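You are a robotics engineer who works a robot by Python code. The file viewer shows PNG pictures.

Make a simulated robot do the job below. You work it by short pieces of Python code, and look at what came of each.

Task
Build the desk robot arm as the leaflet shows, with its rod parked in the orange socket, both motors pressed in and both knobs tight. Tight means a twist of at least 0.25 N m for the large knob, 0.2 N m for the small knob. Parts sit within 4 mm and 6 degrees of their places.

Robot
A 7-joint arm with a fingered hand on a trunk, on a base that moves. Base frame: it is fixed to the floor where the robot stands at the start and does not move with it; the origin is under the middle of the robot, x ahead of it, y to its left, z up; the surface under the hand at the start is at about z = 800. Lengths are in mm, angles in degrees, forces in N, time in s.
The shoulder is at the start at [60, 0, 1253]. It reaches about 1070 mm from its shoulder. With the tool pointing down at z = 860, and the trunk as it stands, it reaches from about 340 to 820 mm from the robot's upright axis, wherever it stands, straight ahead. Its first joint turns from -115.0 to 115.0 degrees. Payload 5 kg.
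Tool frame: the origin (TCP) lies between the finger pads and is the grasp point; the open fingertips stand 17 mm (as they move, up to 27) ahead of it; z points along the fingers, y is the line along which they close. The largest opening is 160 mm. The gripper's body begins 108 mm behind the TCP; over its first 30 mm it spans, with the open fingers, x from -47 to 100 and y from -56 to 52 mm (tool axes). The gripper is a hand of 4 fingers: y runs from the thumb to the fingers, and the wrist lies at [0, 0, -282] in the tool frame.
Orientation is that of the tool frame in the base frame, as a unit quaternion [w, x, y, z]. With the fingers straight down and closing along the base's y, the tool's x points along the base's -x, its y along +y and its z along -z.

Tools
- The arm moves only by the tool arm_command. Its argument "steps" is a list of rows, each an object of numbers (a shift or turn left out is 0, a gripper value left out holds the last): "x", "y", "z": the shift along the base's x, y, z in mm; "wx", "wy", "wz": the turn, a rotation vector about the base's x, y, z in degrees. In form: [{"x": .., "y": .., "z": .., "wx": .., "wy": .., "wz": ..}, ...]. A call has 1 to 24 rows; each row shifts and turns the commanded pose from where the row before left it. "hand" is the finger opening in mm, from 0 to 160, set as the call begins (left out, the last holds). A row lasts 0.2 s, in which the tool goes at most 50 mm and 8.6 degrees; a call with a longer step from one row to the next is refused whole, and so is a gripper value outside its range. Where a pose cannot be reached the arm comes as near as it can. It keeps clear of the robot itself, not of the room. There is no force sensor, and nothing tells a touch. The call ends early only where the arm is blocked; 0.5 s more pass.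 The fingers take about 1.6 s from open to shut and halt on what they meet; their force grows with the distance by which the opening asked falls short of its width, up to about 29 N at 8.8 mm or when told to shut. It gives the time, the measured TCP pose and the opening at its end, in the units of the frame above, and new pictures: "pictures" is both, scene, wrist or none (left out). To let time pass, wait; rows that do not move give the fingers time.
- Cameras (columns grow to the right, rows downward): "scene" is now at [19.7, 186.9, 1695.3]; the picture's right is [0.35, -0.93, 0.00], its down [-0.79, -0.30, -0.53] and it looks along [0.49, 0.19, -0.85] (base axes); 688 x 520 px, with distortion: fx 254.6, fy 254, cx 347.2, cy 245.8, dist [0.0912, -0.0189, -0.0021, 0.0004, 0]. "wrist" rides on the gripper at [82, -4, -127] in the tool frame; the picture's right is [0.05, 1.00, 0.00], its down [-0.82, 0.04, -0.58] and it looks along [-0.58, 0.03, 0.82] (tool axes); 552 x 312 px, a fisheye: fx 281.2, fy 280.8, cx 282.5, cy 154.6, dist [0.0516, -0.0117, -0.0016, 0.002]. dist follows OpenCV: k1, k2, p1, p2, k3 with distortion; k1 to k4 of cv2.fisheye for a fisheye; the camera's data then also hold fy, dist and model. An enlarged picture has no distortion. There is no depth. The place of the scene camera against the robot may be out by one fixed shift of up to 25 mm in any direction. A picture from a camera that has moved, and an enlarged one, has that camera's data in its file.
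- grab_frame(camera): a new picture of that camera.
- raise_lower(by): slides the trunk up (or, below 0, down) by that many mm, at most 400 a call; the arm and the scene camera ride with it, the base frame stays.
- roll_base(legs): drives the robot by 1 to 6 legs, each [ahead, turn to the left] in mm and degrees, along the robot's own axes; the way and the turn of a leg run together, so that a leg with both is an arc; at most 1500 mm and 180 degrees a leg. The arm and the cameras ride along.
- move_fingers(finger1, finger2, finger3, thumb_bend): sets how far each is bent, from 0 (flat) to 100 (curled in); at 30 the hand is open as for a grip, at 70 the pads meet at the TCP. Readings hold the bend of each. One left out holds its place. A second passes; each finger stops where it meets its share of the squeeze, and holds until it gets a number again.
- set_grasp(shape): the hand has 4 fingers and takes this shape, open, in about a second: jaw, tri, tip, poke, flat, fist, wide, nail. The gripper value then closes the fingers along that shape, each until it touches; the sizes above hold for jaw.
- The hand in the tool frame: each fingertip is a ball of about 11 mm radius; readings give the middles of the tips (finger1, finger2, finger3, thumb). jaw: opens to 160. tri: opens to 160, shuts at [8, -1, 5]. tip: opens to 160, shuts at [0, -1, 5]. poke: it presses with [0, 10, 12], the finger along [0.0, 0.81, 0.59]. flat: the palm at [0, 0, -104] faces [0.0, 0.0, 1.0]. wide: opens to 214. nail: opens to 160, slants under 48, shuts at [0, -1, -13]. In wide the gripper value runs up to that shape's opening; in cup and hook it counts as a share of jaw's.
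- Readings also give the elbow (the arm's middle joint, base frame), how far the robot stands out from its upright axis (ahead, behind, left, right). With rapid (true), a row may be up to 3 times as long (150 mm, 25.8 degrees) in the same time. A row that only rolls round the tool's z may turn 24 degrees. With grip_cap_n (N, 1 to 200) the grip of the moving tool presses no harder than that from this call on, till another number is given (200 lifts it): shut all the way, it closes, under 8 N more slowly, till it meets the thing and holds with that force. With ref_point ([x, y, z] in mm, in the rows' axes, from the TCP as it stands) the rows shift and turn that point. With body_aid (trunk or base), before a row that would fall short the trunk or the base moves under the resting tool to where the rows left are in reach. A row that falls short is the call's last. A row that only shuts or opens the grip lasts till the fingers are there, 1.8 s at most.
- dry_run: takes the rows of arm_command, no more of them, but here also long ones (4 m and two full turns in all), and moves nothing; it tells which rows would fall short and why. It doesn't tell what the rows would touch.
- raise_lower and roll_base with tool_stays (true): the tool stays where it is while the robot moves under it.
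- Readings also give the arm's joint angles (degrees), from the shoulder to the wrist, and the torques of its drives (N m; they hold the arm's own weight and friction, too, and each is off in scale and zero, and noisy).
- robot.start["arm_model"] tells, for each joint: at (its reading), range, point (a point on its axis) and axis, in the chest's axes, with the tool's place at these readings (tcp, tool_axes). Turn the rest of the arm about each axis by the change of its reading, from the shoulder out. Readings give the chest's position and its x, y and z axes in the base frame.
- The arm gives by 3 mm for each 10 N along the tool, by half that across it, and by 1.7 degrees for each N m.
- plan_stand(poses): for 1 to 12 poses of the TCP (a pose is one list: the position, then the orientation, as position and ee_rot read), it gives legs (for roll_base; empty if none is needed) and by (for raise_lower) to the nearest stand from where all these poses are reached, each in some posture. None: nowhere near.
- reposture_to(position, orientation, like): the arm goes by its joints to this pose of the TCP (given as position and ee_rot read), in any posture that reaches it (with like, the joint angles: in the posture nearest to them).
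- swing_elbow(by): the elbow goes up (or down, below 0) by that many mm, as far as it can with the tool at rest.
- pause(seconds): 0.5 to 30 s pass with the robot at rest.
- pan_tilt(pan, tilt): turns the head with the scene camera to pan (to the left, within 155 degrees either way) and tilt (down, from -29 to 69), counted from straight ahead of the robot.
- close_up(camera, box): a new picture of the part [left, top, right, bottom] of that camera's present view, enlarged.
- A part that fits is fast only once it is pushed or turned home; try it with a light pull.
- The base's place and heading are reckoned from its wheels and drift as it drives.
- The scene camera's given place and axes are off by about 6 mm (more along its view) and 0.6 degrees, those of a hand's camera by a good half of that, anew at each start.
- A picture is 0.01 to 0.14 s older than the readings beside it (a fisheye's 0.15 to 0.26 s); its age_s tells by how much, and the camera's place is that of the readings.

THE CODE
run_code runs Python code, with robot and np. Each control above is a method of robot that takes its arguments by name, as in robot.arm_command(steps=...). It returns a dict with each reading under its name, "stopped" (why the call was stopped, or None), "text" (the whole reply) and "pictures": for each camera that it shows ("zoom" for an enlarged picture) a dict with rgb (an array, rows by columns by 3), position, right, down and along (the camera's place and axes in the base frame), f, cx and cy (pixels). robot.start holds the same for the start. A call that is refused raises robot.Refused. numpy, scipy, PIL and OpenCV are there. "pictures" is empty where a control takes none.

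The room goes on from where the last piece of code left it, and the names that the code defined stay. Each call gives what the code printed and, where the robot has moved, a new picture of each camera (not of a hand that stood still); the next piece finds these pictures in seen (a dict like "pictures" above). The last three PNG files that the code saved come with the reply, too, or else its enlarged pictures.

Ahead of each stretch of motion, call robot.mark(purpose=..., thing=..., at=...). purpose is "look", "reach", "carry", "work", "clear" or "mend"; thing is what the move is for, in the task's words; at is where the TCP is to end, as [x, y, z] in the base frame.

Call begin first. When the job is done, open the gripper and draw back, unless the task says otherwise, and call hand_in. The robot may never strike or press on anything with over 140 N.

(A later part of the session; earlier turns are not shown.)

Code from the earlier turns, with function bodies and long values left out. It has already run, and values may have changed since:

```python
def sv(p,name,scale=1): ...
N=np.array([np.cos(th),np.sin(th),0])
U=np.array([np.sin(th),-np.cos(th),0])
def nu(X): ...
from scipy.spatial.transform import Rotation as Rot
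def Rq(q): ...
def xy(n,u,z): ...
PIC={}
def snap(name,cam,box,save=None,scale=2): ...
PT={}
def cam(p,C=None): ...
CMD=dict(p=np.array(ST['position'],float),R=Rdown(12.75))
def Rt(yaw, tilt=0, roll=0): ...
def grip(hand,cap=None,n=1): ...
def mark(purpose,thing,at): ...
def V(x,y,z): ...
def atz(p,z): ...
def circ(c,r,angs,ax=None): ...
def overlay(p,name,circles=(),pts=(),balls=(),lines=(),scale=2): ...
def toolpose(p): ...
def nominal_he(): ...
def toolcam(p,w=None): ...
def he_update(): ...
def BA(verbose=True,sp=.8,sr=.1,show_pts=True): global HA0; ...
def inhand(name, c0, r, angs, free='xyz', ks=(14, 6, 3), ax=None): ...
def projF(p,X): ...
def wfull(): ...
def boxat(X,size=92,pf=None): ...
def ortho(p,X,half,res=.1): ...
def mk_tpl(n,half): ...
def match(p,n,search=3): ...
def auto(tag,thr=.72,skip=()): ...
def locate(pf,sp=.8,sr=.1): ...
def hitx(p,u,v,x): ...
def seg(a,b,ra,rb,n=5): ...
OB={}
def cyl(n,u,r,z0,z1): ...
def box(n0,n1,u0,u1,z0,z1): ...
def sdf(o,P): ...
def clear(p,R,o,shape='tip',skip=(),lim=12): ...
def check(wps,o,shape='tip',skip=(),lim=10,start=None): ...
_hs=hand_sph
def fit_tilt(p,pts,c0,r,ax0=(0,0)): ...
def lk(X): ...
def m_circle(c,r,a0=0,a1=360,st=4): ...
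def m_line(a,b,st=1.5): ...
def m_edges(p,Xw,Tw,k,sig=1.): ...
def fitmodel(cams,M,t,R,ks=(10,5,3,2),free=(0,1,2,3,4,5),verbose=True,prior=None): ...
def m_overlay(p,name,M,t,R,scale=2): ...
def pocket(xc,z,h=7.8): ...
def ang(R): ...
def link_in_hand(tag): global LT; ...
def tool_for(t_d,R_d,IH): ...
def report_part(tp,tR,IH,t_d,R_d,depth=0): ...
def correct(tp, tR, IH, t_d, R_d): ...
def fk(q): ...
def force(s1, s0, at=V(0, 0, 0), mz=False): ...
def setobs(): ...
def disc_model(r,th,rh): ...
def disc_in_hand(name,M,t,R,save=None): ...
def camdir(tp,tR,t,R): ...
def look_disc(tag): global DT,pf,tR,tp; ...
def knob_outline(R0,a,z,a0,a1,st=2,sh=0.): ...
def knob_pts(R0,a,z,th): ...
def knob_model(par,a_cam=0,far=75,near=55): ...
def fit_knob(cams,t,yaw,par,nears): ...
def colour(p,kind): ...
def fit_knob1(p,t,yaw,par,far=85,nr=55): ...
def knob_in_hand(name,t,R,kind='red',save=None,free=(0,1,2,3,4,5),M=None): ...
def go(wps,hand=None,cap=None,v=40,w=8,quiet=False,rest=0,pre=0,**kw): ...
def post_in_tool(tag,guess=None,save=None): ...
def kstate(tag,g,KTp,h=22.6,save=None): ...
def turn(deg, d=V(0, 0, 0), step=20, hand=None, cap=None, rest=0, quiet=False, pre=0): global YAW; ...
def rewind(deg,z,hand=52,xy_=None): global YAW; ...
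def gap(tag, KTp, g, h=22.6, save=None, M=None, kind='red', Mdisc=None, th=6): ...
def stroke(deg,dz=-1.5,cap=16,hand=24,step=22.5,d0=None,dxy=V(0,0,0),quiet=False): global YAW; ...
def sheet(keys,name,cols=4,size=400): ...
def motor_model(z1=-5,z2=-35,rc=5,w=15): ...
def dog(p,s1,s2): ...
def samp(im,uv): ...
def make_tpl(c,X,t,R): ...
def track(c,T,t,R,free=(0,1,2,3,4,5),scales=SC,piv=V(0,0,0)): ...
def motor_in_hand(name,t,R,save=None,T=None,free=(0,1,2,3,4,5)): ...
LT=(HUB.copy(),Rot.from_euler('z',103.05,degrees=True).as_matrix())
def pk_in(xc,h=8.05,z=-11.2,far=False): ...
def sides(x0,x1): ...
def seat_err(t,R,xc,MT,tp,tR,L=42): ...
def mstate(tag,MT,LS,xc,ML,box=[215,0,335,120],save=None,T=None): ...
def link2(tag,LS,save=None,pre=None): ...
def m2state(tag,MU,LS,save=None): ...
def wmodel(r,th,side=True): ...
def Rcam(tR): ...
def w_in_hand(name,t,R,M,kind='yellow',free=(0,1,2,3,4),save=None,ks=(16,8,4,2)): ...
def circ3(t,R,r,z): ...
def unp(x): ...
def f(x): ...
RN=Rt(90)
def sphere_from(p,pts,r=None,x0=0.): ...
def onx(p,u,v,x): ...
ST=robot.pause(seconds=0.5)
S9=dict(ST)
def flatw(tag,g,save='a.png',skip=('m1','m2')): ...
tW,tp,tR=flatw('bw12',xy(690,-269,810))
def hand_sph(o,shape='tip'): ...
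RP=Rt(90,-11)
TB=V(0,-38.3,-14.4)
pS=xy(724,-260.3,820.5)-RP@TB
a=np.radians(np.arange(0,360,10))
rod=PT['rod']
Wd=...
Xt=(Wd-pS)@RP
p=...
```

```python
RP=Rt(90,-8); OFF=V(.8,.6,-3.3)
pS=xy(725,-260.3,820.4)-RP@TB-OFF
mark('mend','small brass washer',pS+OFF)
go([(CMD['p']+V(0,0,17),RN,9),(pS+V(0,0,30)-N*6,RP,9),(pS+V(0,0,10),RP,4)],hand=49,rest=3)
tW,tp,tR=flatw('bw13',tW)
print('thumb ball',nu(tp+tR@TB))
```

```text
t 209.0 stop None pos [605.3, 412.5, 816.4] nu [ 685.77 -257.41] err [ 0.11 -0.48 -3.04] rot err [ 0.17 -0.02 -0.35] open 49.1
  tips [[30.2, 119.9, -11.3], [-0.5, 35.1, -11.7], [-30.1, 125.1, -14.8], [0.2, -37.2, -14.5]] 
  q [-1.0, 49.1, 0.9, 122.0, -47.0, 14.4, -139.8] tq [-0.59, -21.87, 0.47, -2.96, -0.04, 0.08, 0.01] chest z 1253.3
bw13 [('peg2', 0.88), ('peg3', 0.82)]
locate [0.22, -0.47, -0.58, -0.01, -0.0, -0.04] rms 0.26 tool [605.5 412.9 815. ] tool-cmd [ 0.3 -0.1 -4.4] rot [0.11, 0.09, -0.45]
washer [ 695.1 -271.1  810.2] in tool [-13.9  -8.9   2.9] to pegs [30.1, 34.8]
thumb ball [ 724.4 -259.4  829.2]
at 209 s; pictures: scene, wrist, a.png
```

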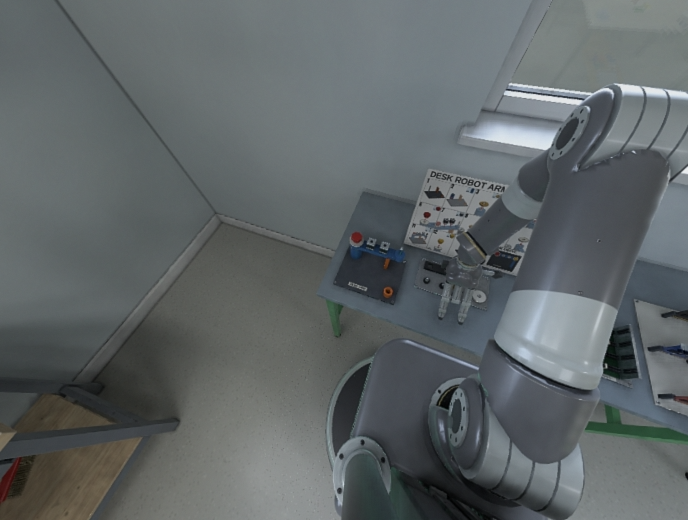

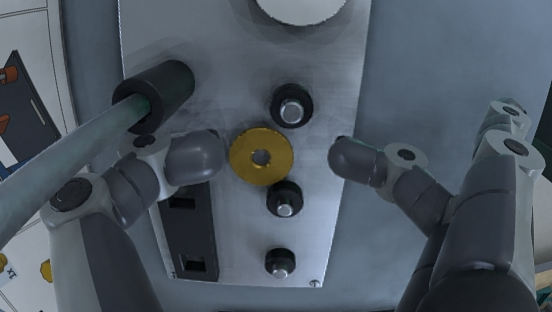

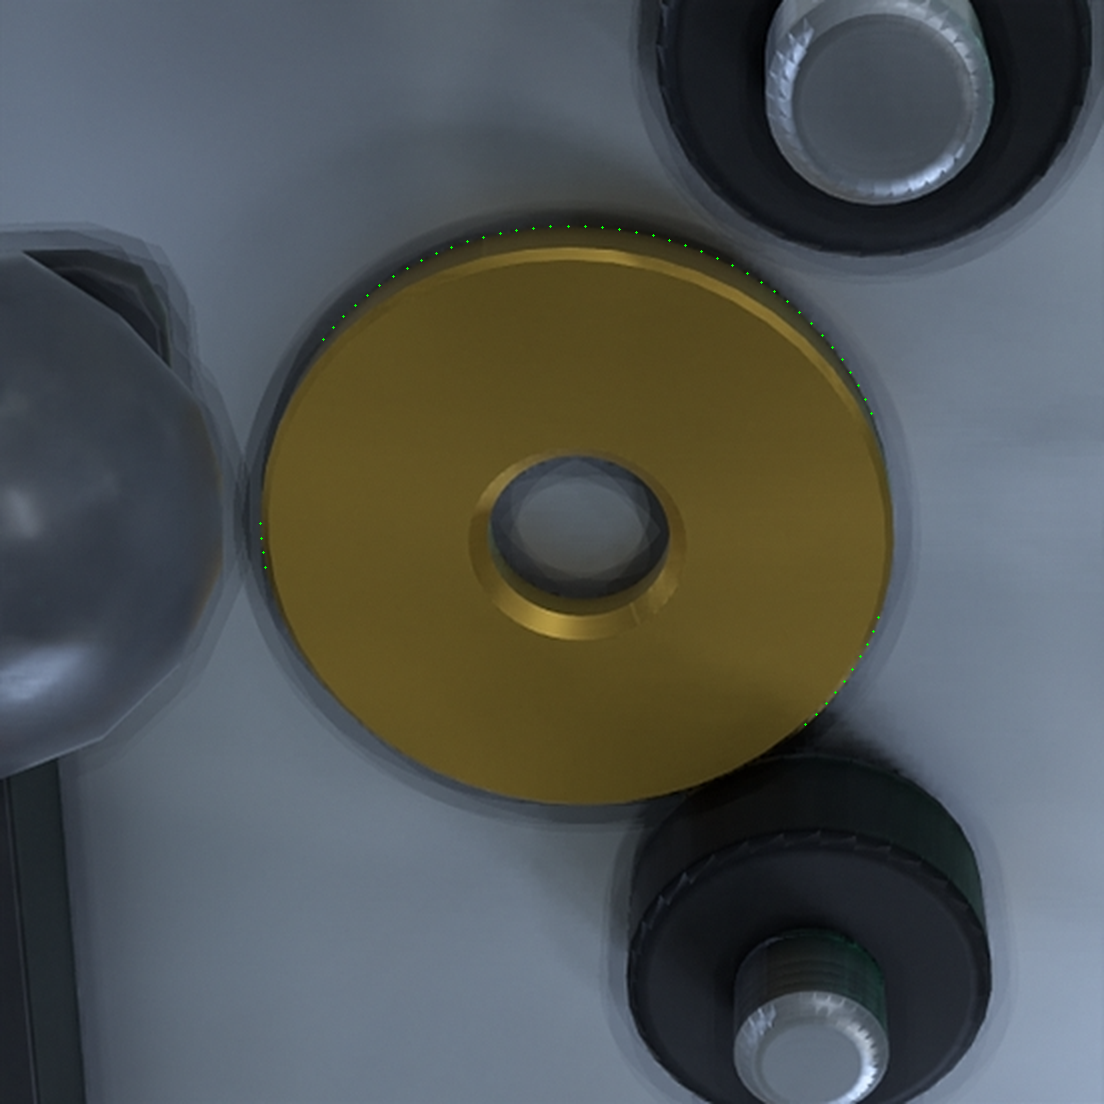

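```python
pf=wfull(); res_={}
for nm in('peg2','peg3'):
    snap('g_'+nm,'wrist',boxat(atz(PT[nm],814),64,pf)); c=cam(PIC['g_'+nm])
    a=np.arctan2(*(c['position']-PT[nm])[[1,0]]); Rz=Rot.from_euler('z',a).as_matrix()
    best=None
    for r_ in (10,10.5,11,11.5,12):
        M=np.vstack([m_circle((0,0,-.4),r_,100,261,3),m_circle((0,0,-9.7),r_,-70,71,3)])
        t,R=fitmodel([c],M,atz(PT[nm],816.3),Rz,ks=(12,6,3),free=(0,1),verbose=True)
    M=np.vstack([m_circle((0,0,-.4),11,0,360,3),m_circle((0,0,-9.7),11,-70,71,3)])
    m_overlay(c,'a.png' if nm=='peg2' else 'b.png',M,atz(PT[nm],816.3),Rz)
```

```text
fit med 0.95 n 65 t [591.61, 450.6, 816.3] rot [0.0, 0.0, -72.66]
fit med 0.44 n 76 t [590.96, 450.13, 816.3] rot [0.0, 0.0, -72.66]
fit med 0.56 n 79 t [591.27, 449.68, 816.3] rot [0.0, 0.0, -72.66]
fit med 0.87 n 38 t [591.61, 451.43, 816.3] rot [0.0, 0.0, -72.66]
fit med 1.41 n 51 t [591.35, 449.67, 816.3] rot [0.0, 0.0, -72.66]
fit med 0.85 n 52 t [603.43, 394.66, 816.3] rot [0.0, 0.0, -66.33]
fit med 0.48 n 58 t [603.69, 393.95, 816.3] rot [0.0, 0.0, -66.33]
fit med 0.79 n 95 t [604.07, 393.77, 816.3] rot [0.0, 0.0, -66.33]
fit med 0.97 n 80 t [604.01, 394.28, 816.3] rot [0.0, 0.0, -66.33]
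fit med 0.99 n 46 t [603.94, 393.55, 816.3] rot [0.0, 0.0, -66.33]
at 209 s; pictures: a.png, b.png
```

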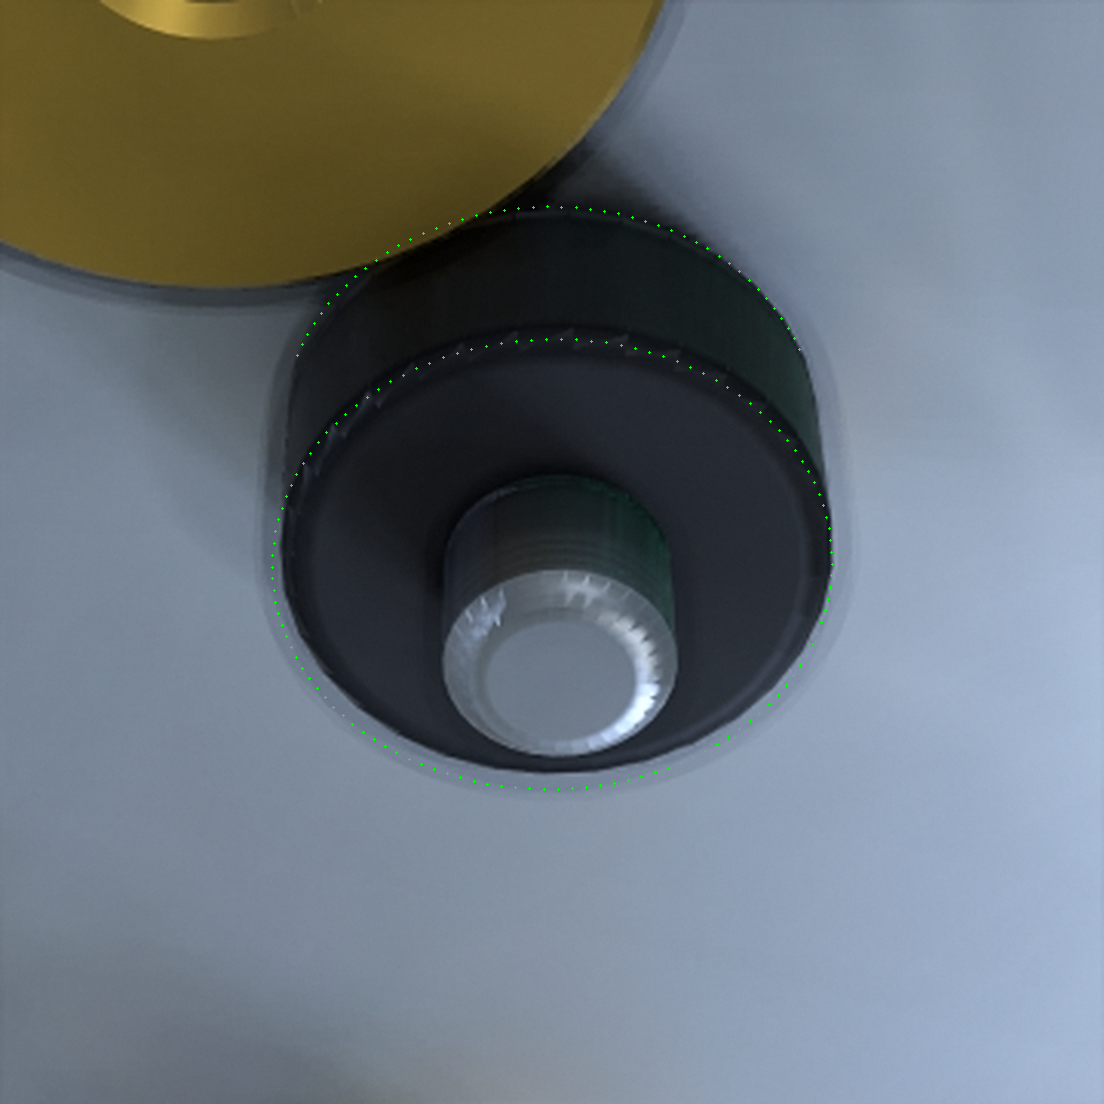

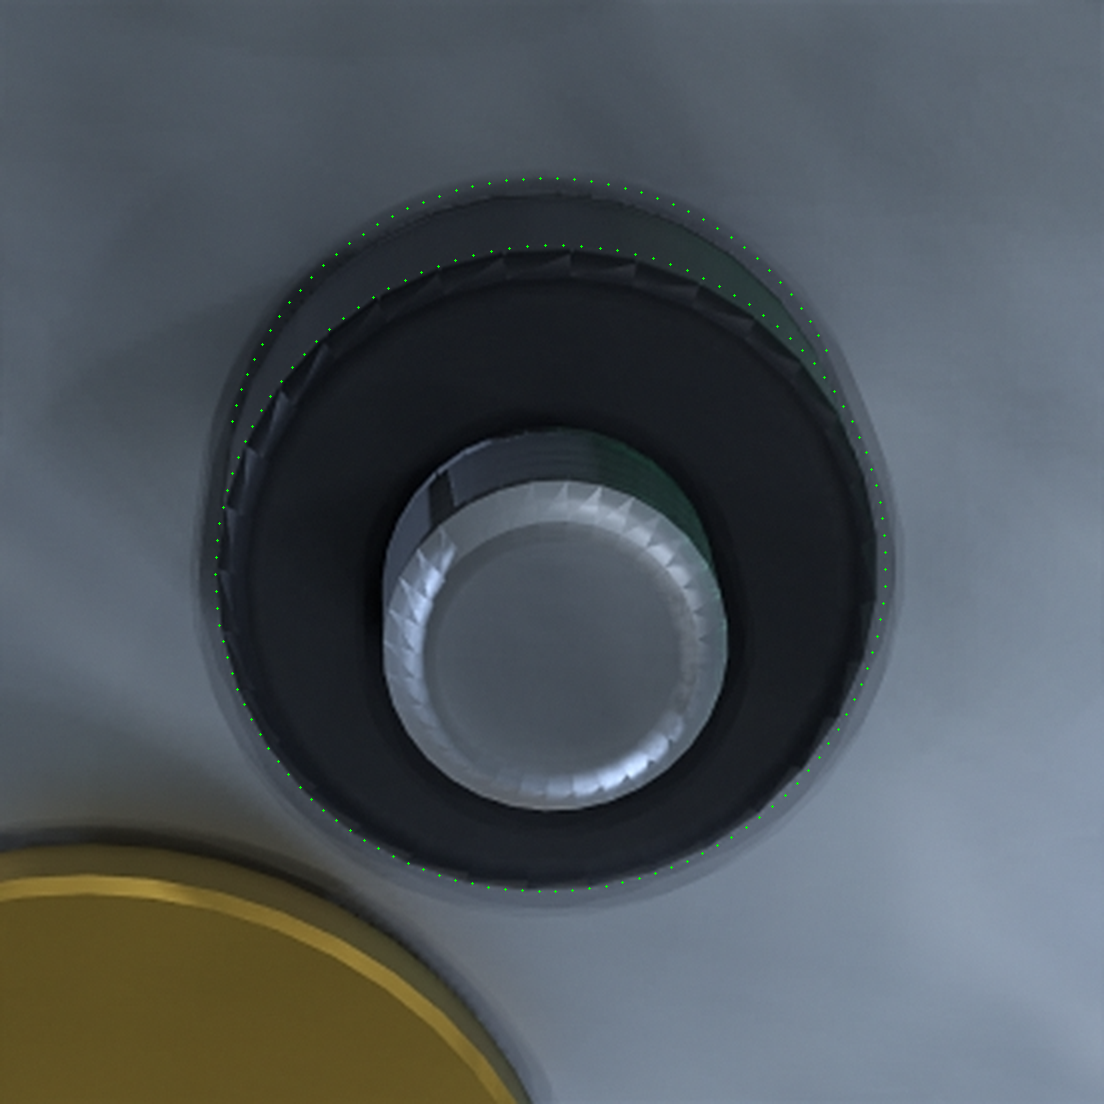

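```python
OB['peg2s']=('c',681.09,-297.74,11,807,816.3); OB['peg3s']=('c',680.03,-239.68,11,807,816.3)
b0=tp+tR@TB; S11=dict(ST); c0_=CMD['p'].copy()
w=[(c0_+xy(724.2,-259.9,821)-b0,RP,4),(c0_+xy(720,-260.8,821)-b0,RP,2.2),(c0_+xy(713,-263.3,821)-b0,RP,2.2)]
go(w,rest=2)
print(force(ST,S11)[0].round(1))
tW,tp,tR=flatw('bw14',xy(688,-269.5,810))
print('thumb ball',nu(tp+tR@TB))
```

```text
t 211.1 stop None pos [594.4, 415.0, 805.9] nu [ 675.78 -262.42] err [ 1.21  0.96 -5.31] rot err [ 0.07  0.04 -0.43] open 49.1
  tips [[30.2, 119.9, -11.3], [-0.5, 35.1, -11.7], [-30.1, 125.1, -14.8], [0.2, -37.2, -14.5]] 
  q [-3.5, 49.9, -1.1, 123.1, -47.0, 11.7, -137.0] tq [0.47, -21.34, 0.58, -3.05, -0.04, 0.24, -0.09] chest z 1253.3
[-0.1  0.6  0.8]
bw14 [('peg2', 0.88), ('peg3', 0.83)]
locate [-0.75, -0.49, -1.87, -0.02, -0.01, -0.01] rms 0.21 tool [594.9 414.3 807. ] tool-cmd [ 1.7  0.3 -4.2] rot [0.18, 0.02, -0.45]
washer [ 688.4 -270.4  810.2] in tool [ -8.4 -12.2  -4.4] to pegs [28.3, 31.9]
thumb ball [ 714.4 -263.3  821.3]
at 211 s; pictures: scene, wrist, a.png
```

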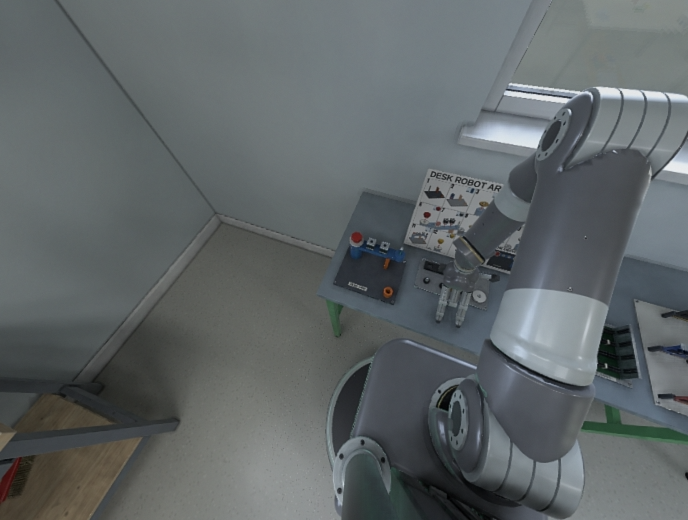

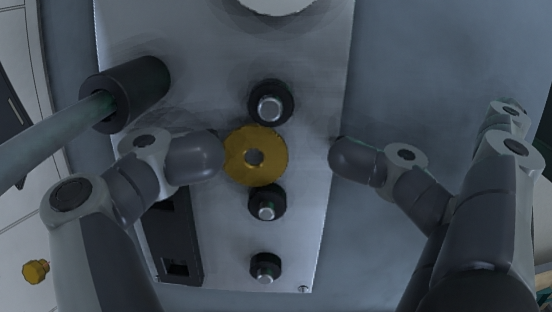

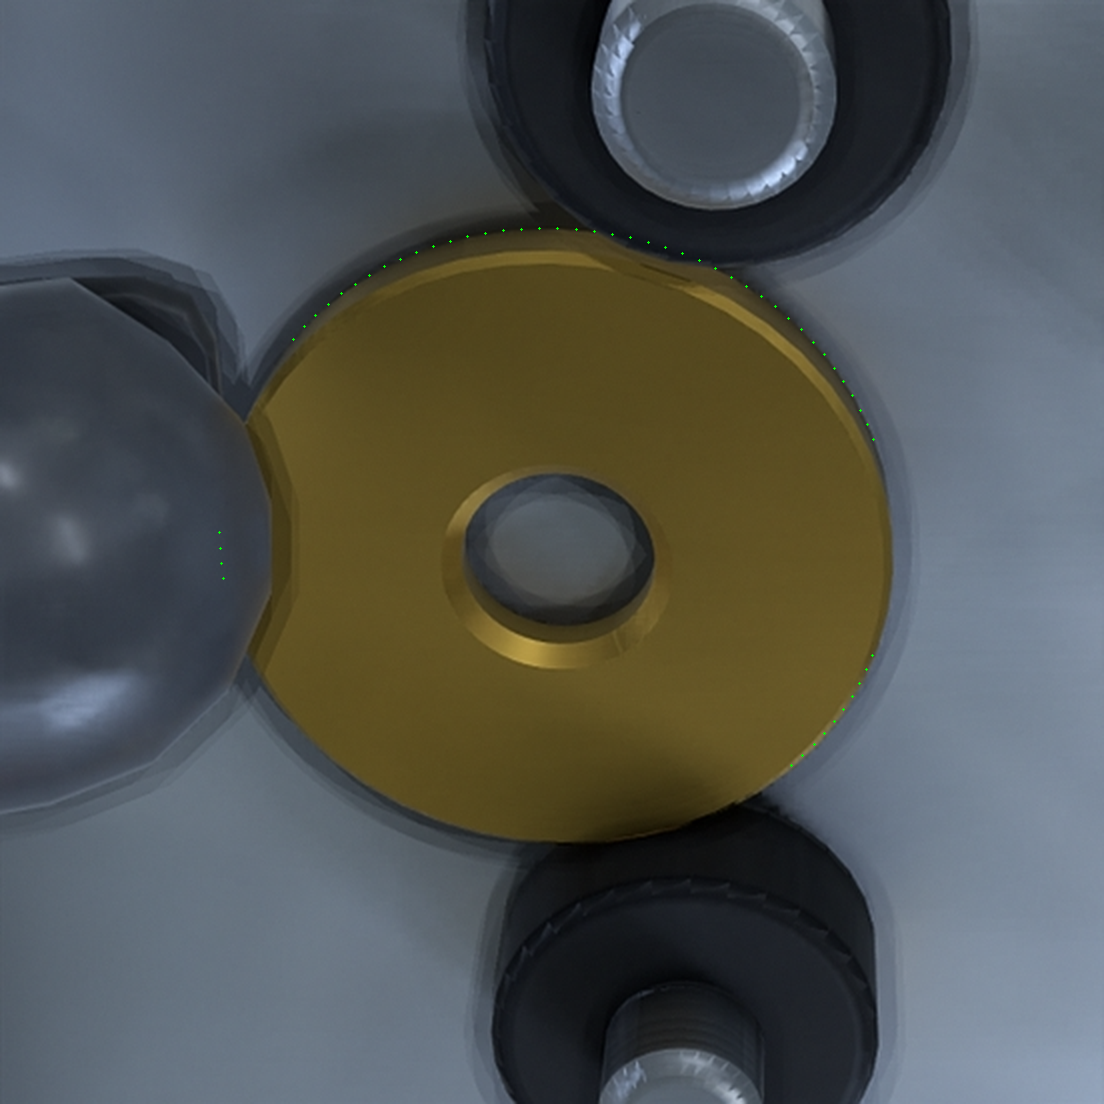

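```python
b0=tp+tR@TB; S12=dict(ST); cb0=CMD['p']+CMD['R']@TB
def at_ball(n_,u_,z_,R): return (cb0+xy(n_,u_,z_)-b0-R@TB,R)
go([at_ball(707,-266.5,820.9,Rt(90,-4))],v=2.2,rest=2)
F=force(ST,S11)[0]; print(F.round(1))
tW,tp,tR=flatw('bw15',xy(681,-269,810))
print('thumb ball',nu(tp+tR@TB))
```

```text
t 212.6 stop None pos [585.2, 415.1, 807.2] nu [ 666.86 -264.69] err [ 0.24 -1.28 -3.55] rot err [-0.29 -0.3  -0.37] open 49.1
  tips [[30.2, 119.9, -11.3], [-0.5, 35.1, -11.7], [-30.1, 125.1, -14.8], [0.2, -37.2, -14.5]] 
  q [1.1, 49.4, 1.8, 124.7, -47.0, 9.3, -138.4] tq [0.34, -20.79, 1.08, -2.79, -0.05, 0.16, -0.07] chest z 1253.3
[ 0.3 -0.1  1.9]
bw15 [('peg2', 0.86), ('peg3', 0.87)]
locate [0.4, 0.95, 0.4, -0.01, 0.0, 0.04] rms 0.25 tool [585.7 417.  806.7] tool-cmd [ 0.8  0.6 -4.1] rot [-0.29, -0.19, -0.42]
washer [ 680.2 -269.7  810.2] in tool [ -3.1 -12.3  -3.7] to pegs [28.0, 30.0]
thumb ball [ 706.1 -267.2  821.1]
at 213 s; pictures: scene, wrist, a.png
```

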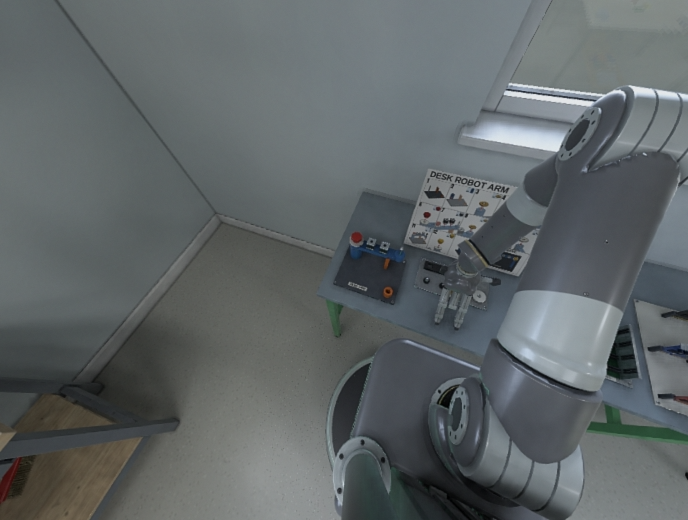

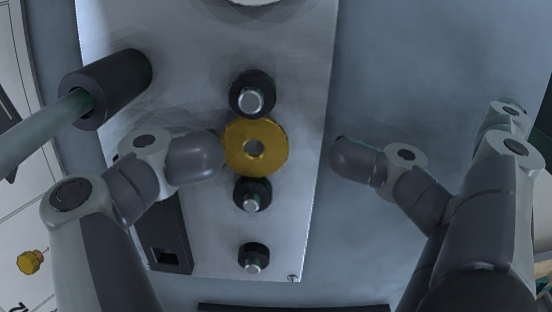

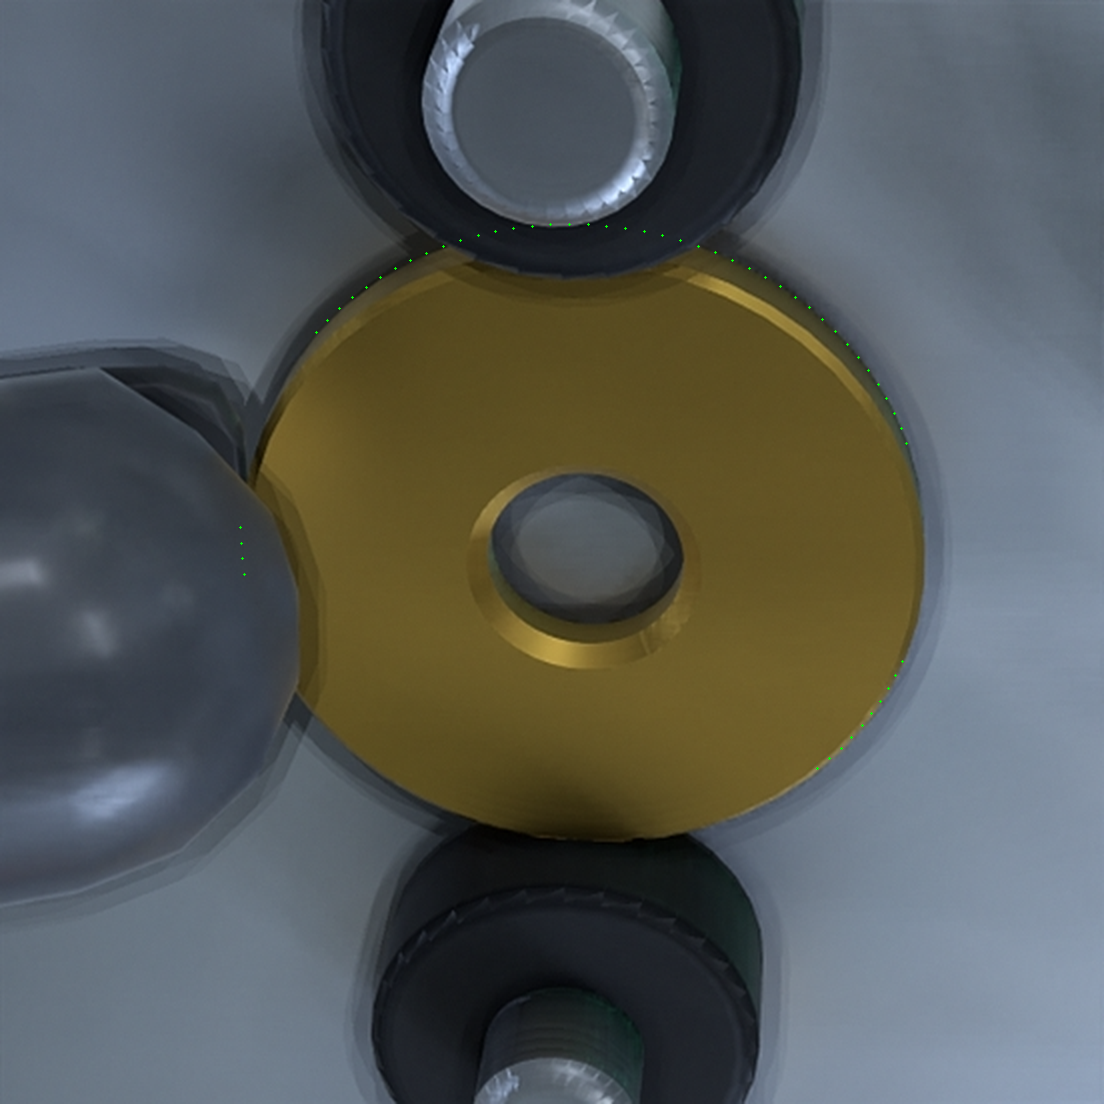

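```python
mark('reach','small brass washer',xy(673,-269.6,806))
pG=CMD['p']+xy(673.3,-269.6,805.6)-tp
go([(CMD['p']+(pG-CMD['p'])*.5+V(0,0,2.2),Rt(90,-1.5)),(pG+V(0,0,2.5),RN),(pG,RN)],hand=42,v=2.2,rest=3)
print(force(ST,S11)[0].round(1))
tW,tp,tR=flatw('bw16',xy(679,-269.6,810))
```

```text
t 214.2 stop None pos [588.9, 420.5, 806.3] nu [ 671.74 -269.06] err [-0.62 -0.29 -3.37] rot err [ 0.02 -0.16 -0.46] open 41.5
  tips [[29.6, 125.1, -14.8], [-0.2, 31.9, -12.2], [-29.7, 124.2, -14.2], [-0.5, -32.5, -14.0]] 
  q [10.0, 49.9, 8.4, 123.9, -47.3, 10.3, -143.1] tq [-1.61, -19.97, 2.11, -3.11, 0.0, -0.51, -0.04] chest z 1253.4
[-0.4 -3.   5.2]
bw16 [('peg3', 0.82)]
locate [0.76, -0.17, -0.11, 0.0, 0.0, 0.0] rms 0.05 tool [590.4 420.6 808.1] tool-cmd [ 0.9 -0.2 -1.6] rot [0.2, -0.22, -0.52]
washer [ 679.2 -270.1  810.2] in tool [-1.4 -6.  -2.1] to pegs [27.7, 30.4]
at 214 s; pictures: scene, wrist, a.png
```

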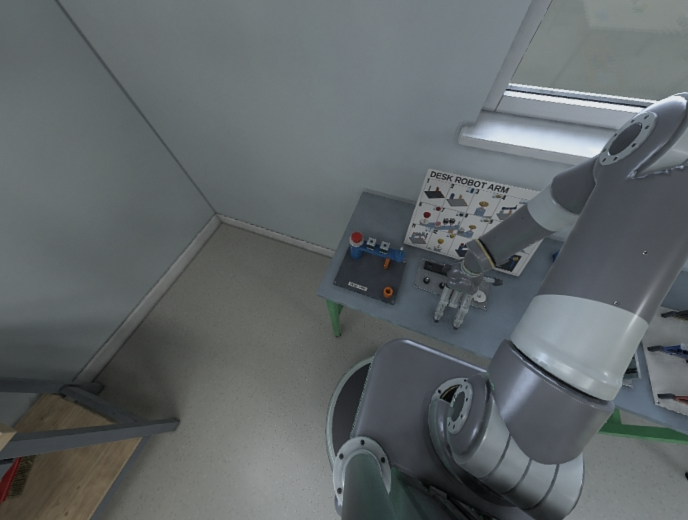

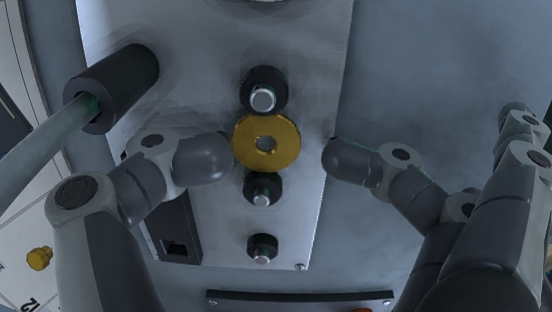

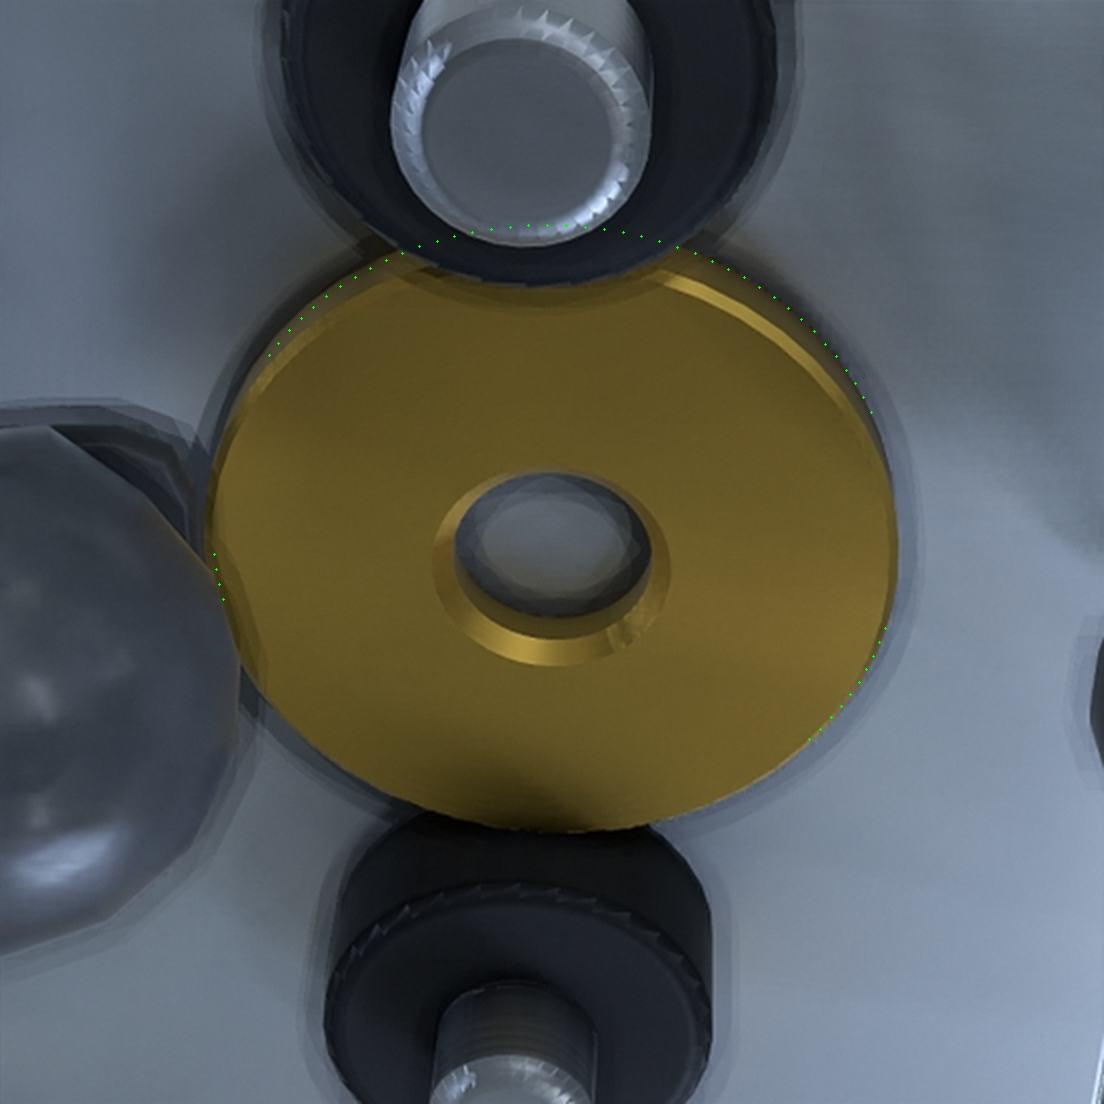

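```python
grip(0,5,n=4)
print(force(ST,S11)[0].round(1))
snap('bw17','wrist',[215,75,340,200])
MWh=np.vstack([m_circle((0,0,-.45),17.95,130,231,2),m_circle((0,0,-3.55),17.95,-55,56,2)])
Rflat=RN.T@Rcam(RN)
WT1=w_in_hand('bw17',V(-1,-.5,-3.6),Rflat,MWh,save='a.png')
pf=wfull(); sv(pf,'w.png',2)
```

```text
t 216.5 stop None pos [588.5, 420.7, 807.8] nu [ 671.39 -269.35] err [-1.02 -0.09 -1.87] rot err [ 0.14  0.18 -0.72] open 24.4
  tips [[30.3, 106.5, -1.5], [-0.1, 21.4, -11.1], [-29.8, 105.9, -1.0], [0.1, -28.7, -12.4]] 
  q [10.7, 50.0, 9.0, 123.7, -47.4, 11.1, -143.7] tq [-1.24, -18.19, 2.82, -3.14, -0.22, -0.76, -0.25] chest z 1253.4
[-1.  -4.  10.1]
disc in tool [-2.85, -2.93, -1.09] axis leans (tool x,y dirs) [2.16, 1.69] top [674.96, -271.35, 808.89]
at 217 s; pictures: scene, wrist, a.png, w.png
```

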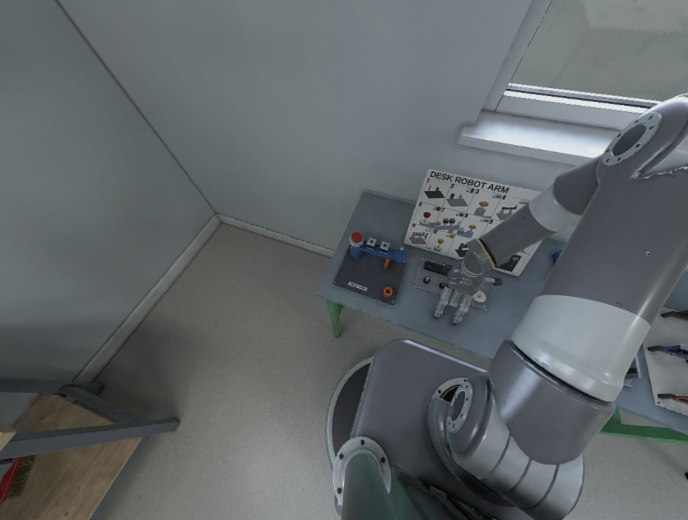

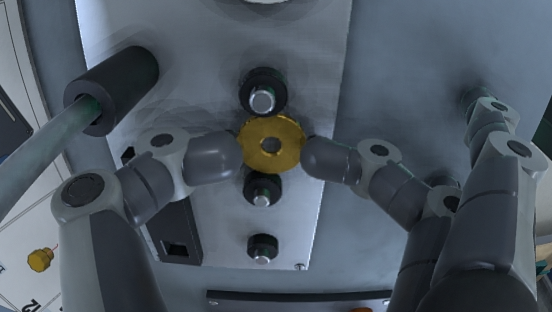

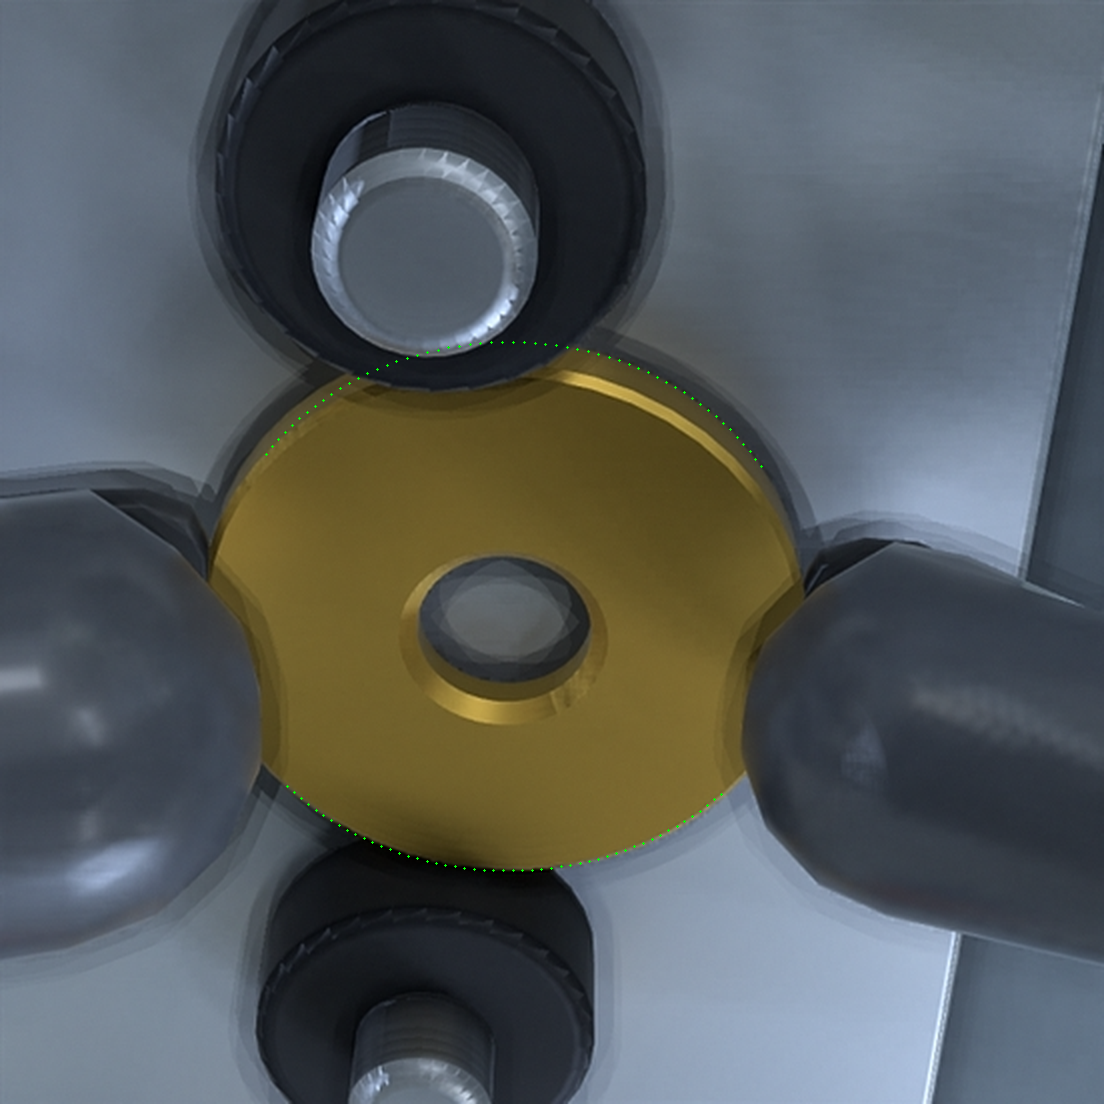

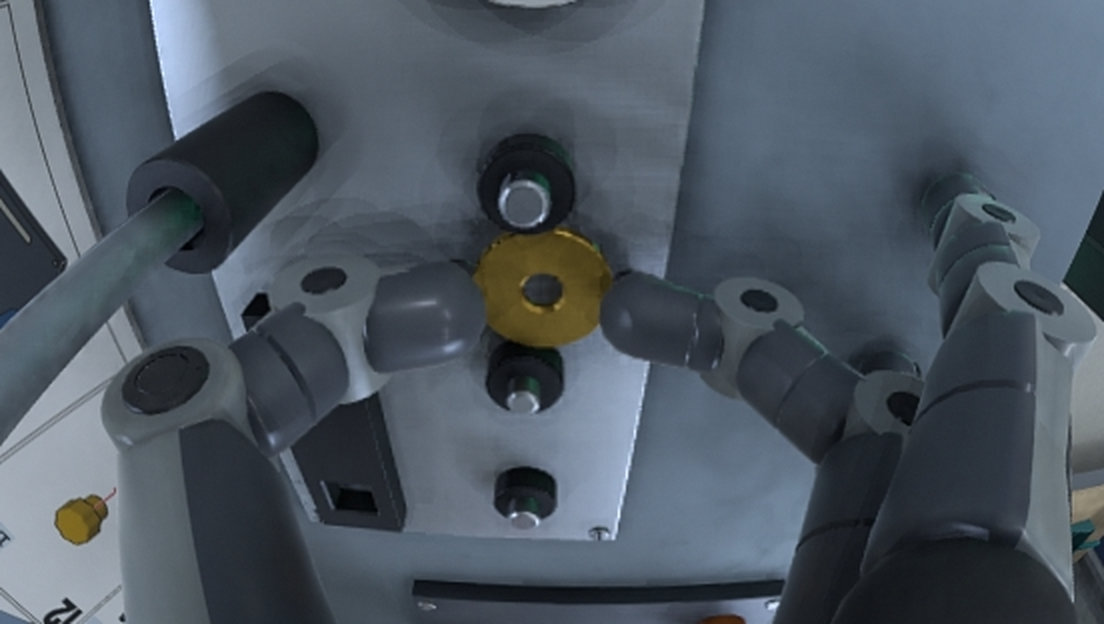

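```python
mark('carry','small brass washer',xy(698.5,-474,920))
go([(CMD['p']+V(0,0,5)+U*1.0,RN,5),(CMD['p']+V(0,0,21)+U*1.4,RN,8)],rest=2)
snap('bw18','wrist',[215,75,340,200])
WT2=w_in_hand('bw18',V(-1.5,-2,-3),Rflat,MWh,save='a.png')
```

```text
t 218.0 stop None pos [590.3, 418.6, 828.0] nu [ 672.65 -266.88] err [ 0.45 -0.83 -2.67] rot err [ 0.16  0.02 -0.21] open 24.4
  tips [[30.1, 109.2, -3.5], [-0.1, 21.4, -11.1], [-30.1, 109.0, -2.6], [-0.1, -28.1, -12.6]] 
  q [12.9, 47.1, 11.2, 125.1, -47.7, 13.4, -145.5] tq [-0.04, -20.3, 2.17, -3.23, 0.02, 0.02, -0.06] chest z 1253.3
disc in tool [-1.25, -3.28, -3.42] axis leans (tool x,y dirs) [0.05, -0.35] top [676.39, -269.79, 830.5]
at 218 s; pictures: scene, wrist, a.png
```

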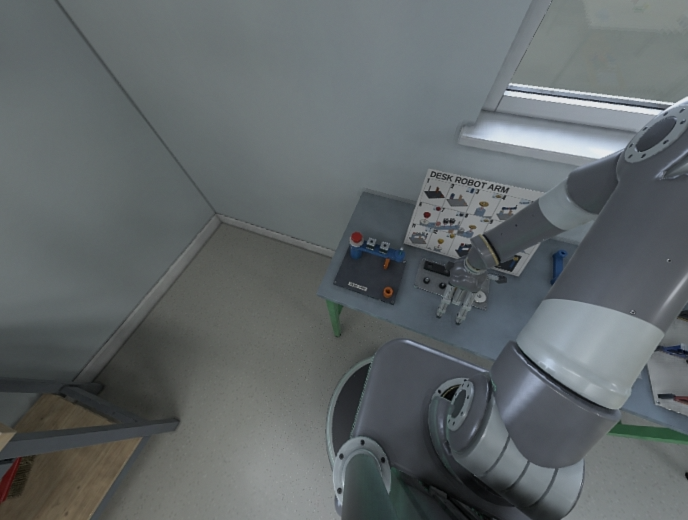

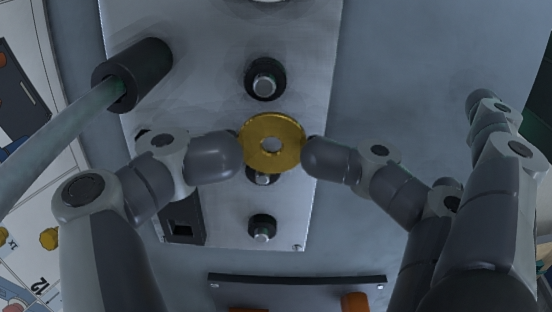

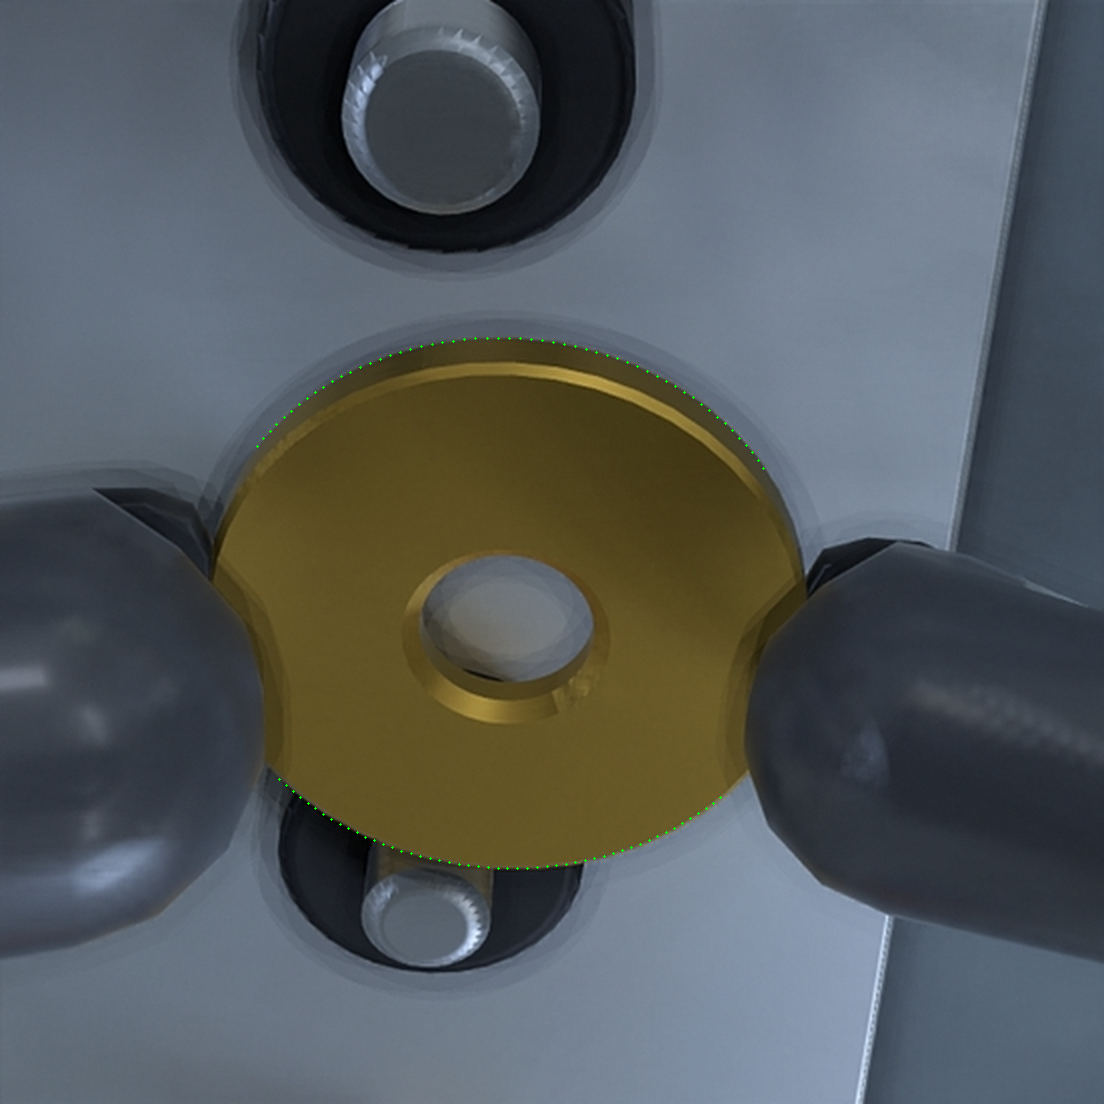

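```python
PIN=LT[0]+LT[1]@V(-159.9,0,42.5); print(nu(PIN))
OFF=V(0,.3,-3.3)
tgt=PIN+V(0,0,9.5)-RN@WT2[0]-OFF
OB.pop('brassS',None)
wps=[(CMD['p']+V(0,0,30)-U*4,RN,15),(xy(676,-320,935),RN),(xy(686,-400,978),RN),(atz(tgt,978)+U*14,RN),(tgt,RN,10)]
check(wps,26,'nail',lim=15)
go(wps,v=28,rest=2)
pf=wfull(); sv(pf,'w.png',2)
snap('bw19','wrist',[215,75,340,200])
WT3=w_in_hand('bw19',*WT2,MWh,save='a.png')
```

```text
[ 698.8 -474.2  955.5]
clearance {('body', 'rodhead'): (3.6, [672.0, -269.0, 837.0]), ('thumb', 'pin'): (14.7, [695.0, -473.0, 965.0])}
t 221.4 stop None pos [563.3, 624.7, 961.2] nu [ 695.23 -473.52] err [-0.46  0.82 -3.73] rot err [ 0.16  0.02 -0.14] open 24.3
  tips [[30.0, 109.4, -3.8], [-0.1, 21.4, -11.1], [-30.3, 110.9, -5.5], [-0.1, -28.1, -12.6]] 
  q [0.5, 34.8, 28.9, 118.8, -39.8, 38.8, -141.3] tq [-0.24, -19.17, 3.45, -6.09, 0.01, 0.01, 0.01] chest z 1253.3
disc in tool [-1.09, -3.37, -3.6] axis leans (tool x,y dirs) [0.2, -1.06] top [698.82, -475.69, 964.66]
at 221 s; pictures: scene, wrist, w.png, a.png
```

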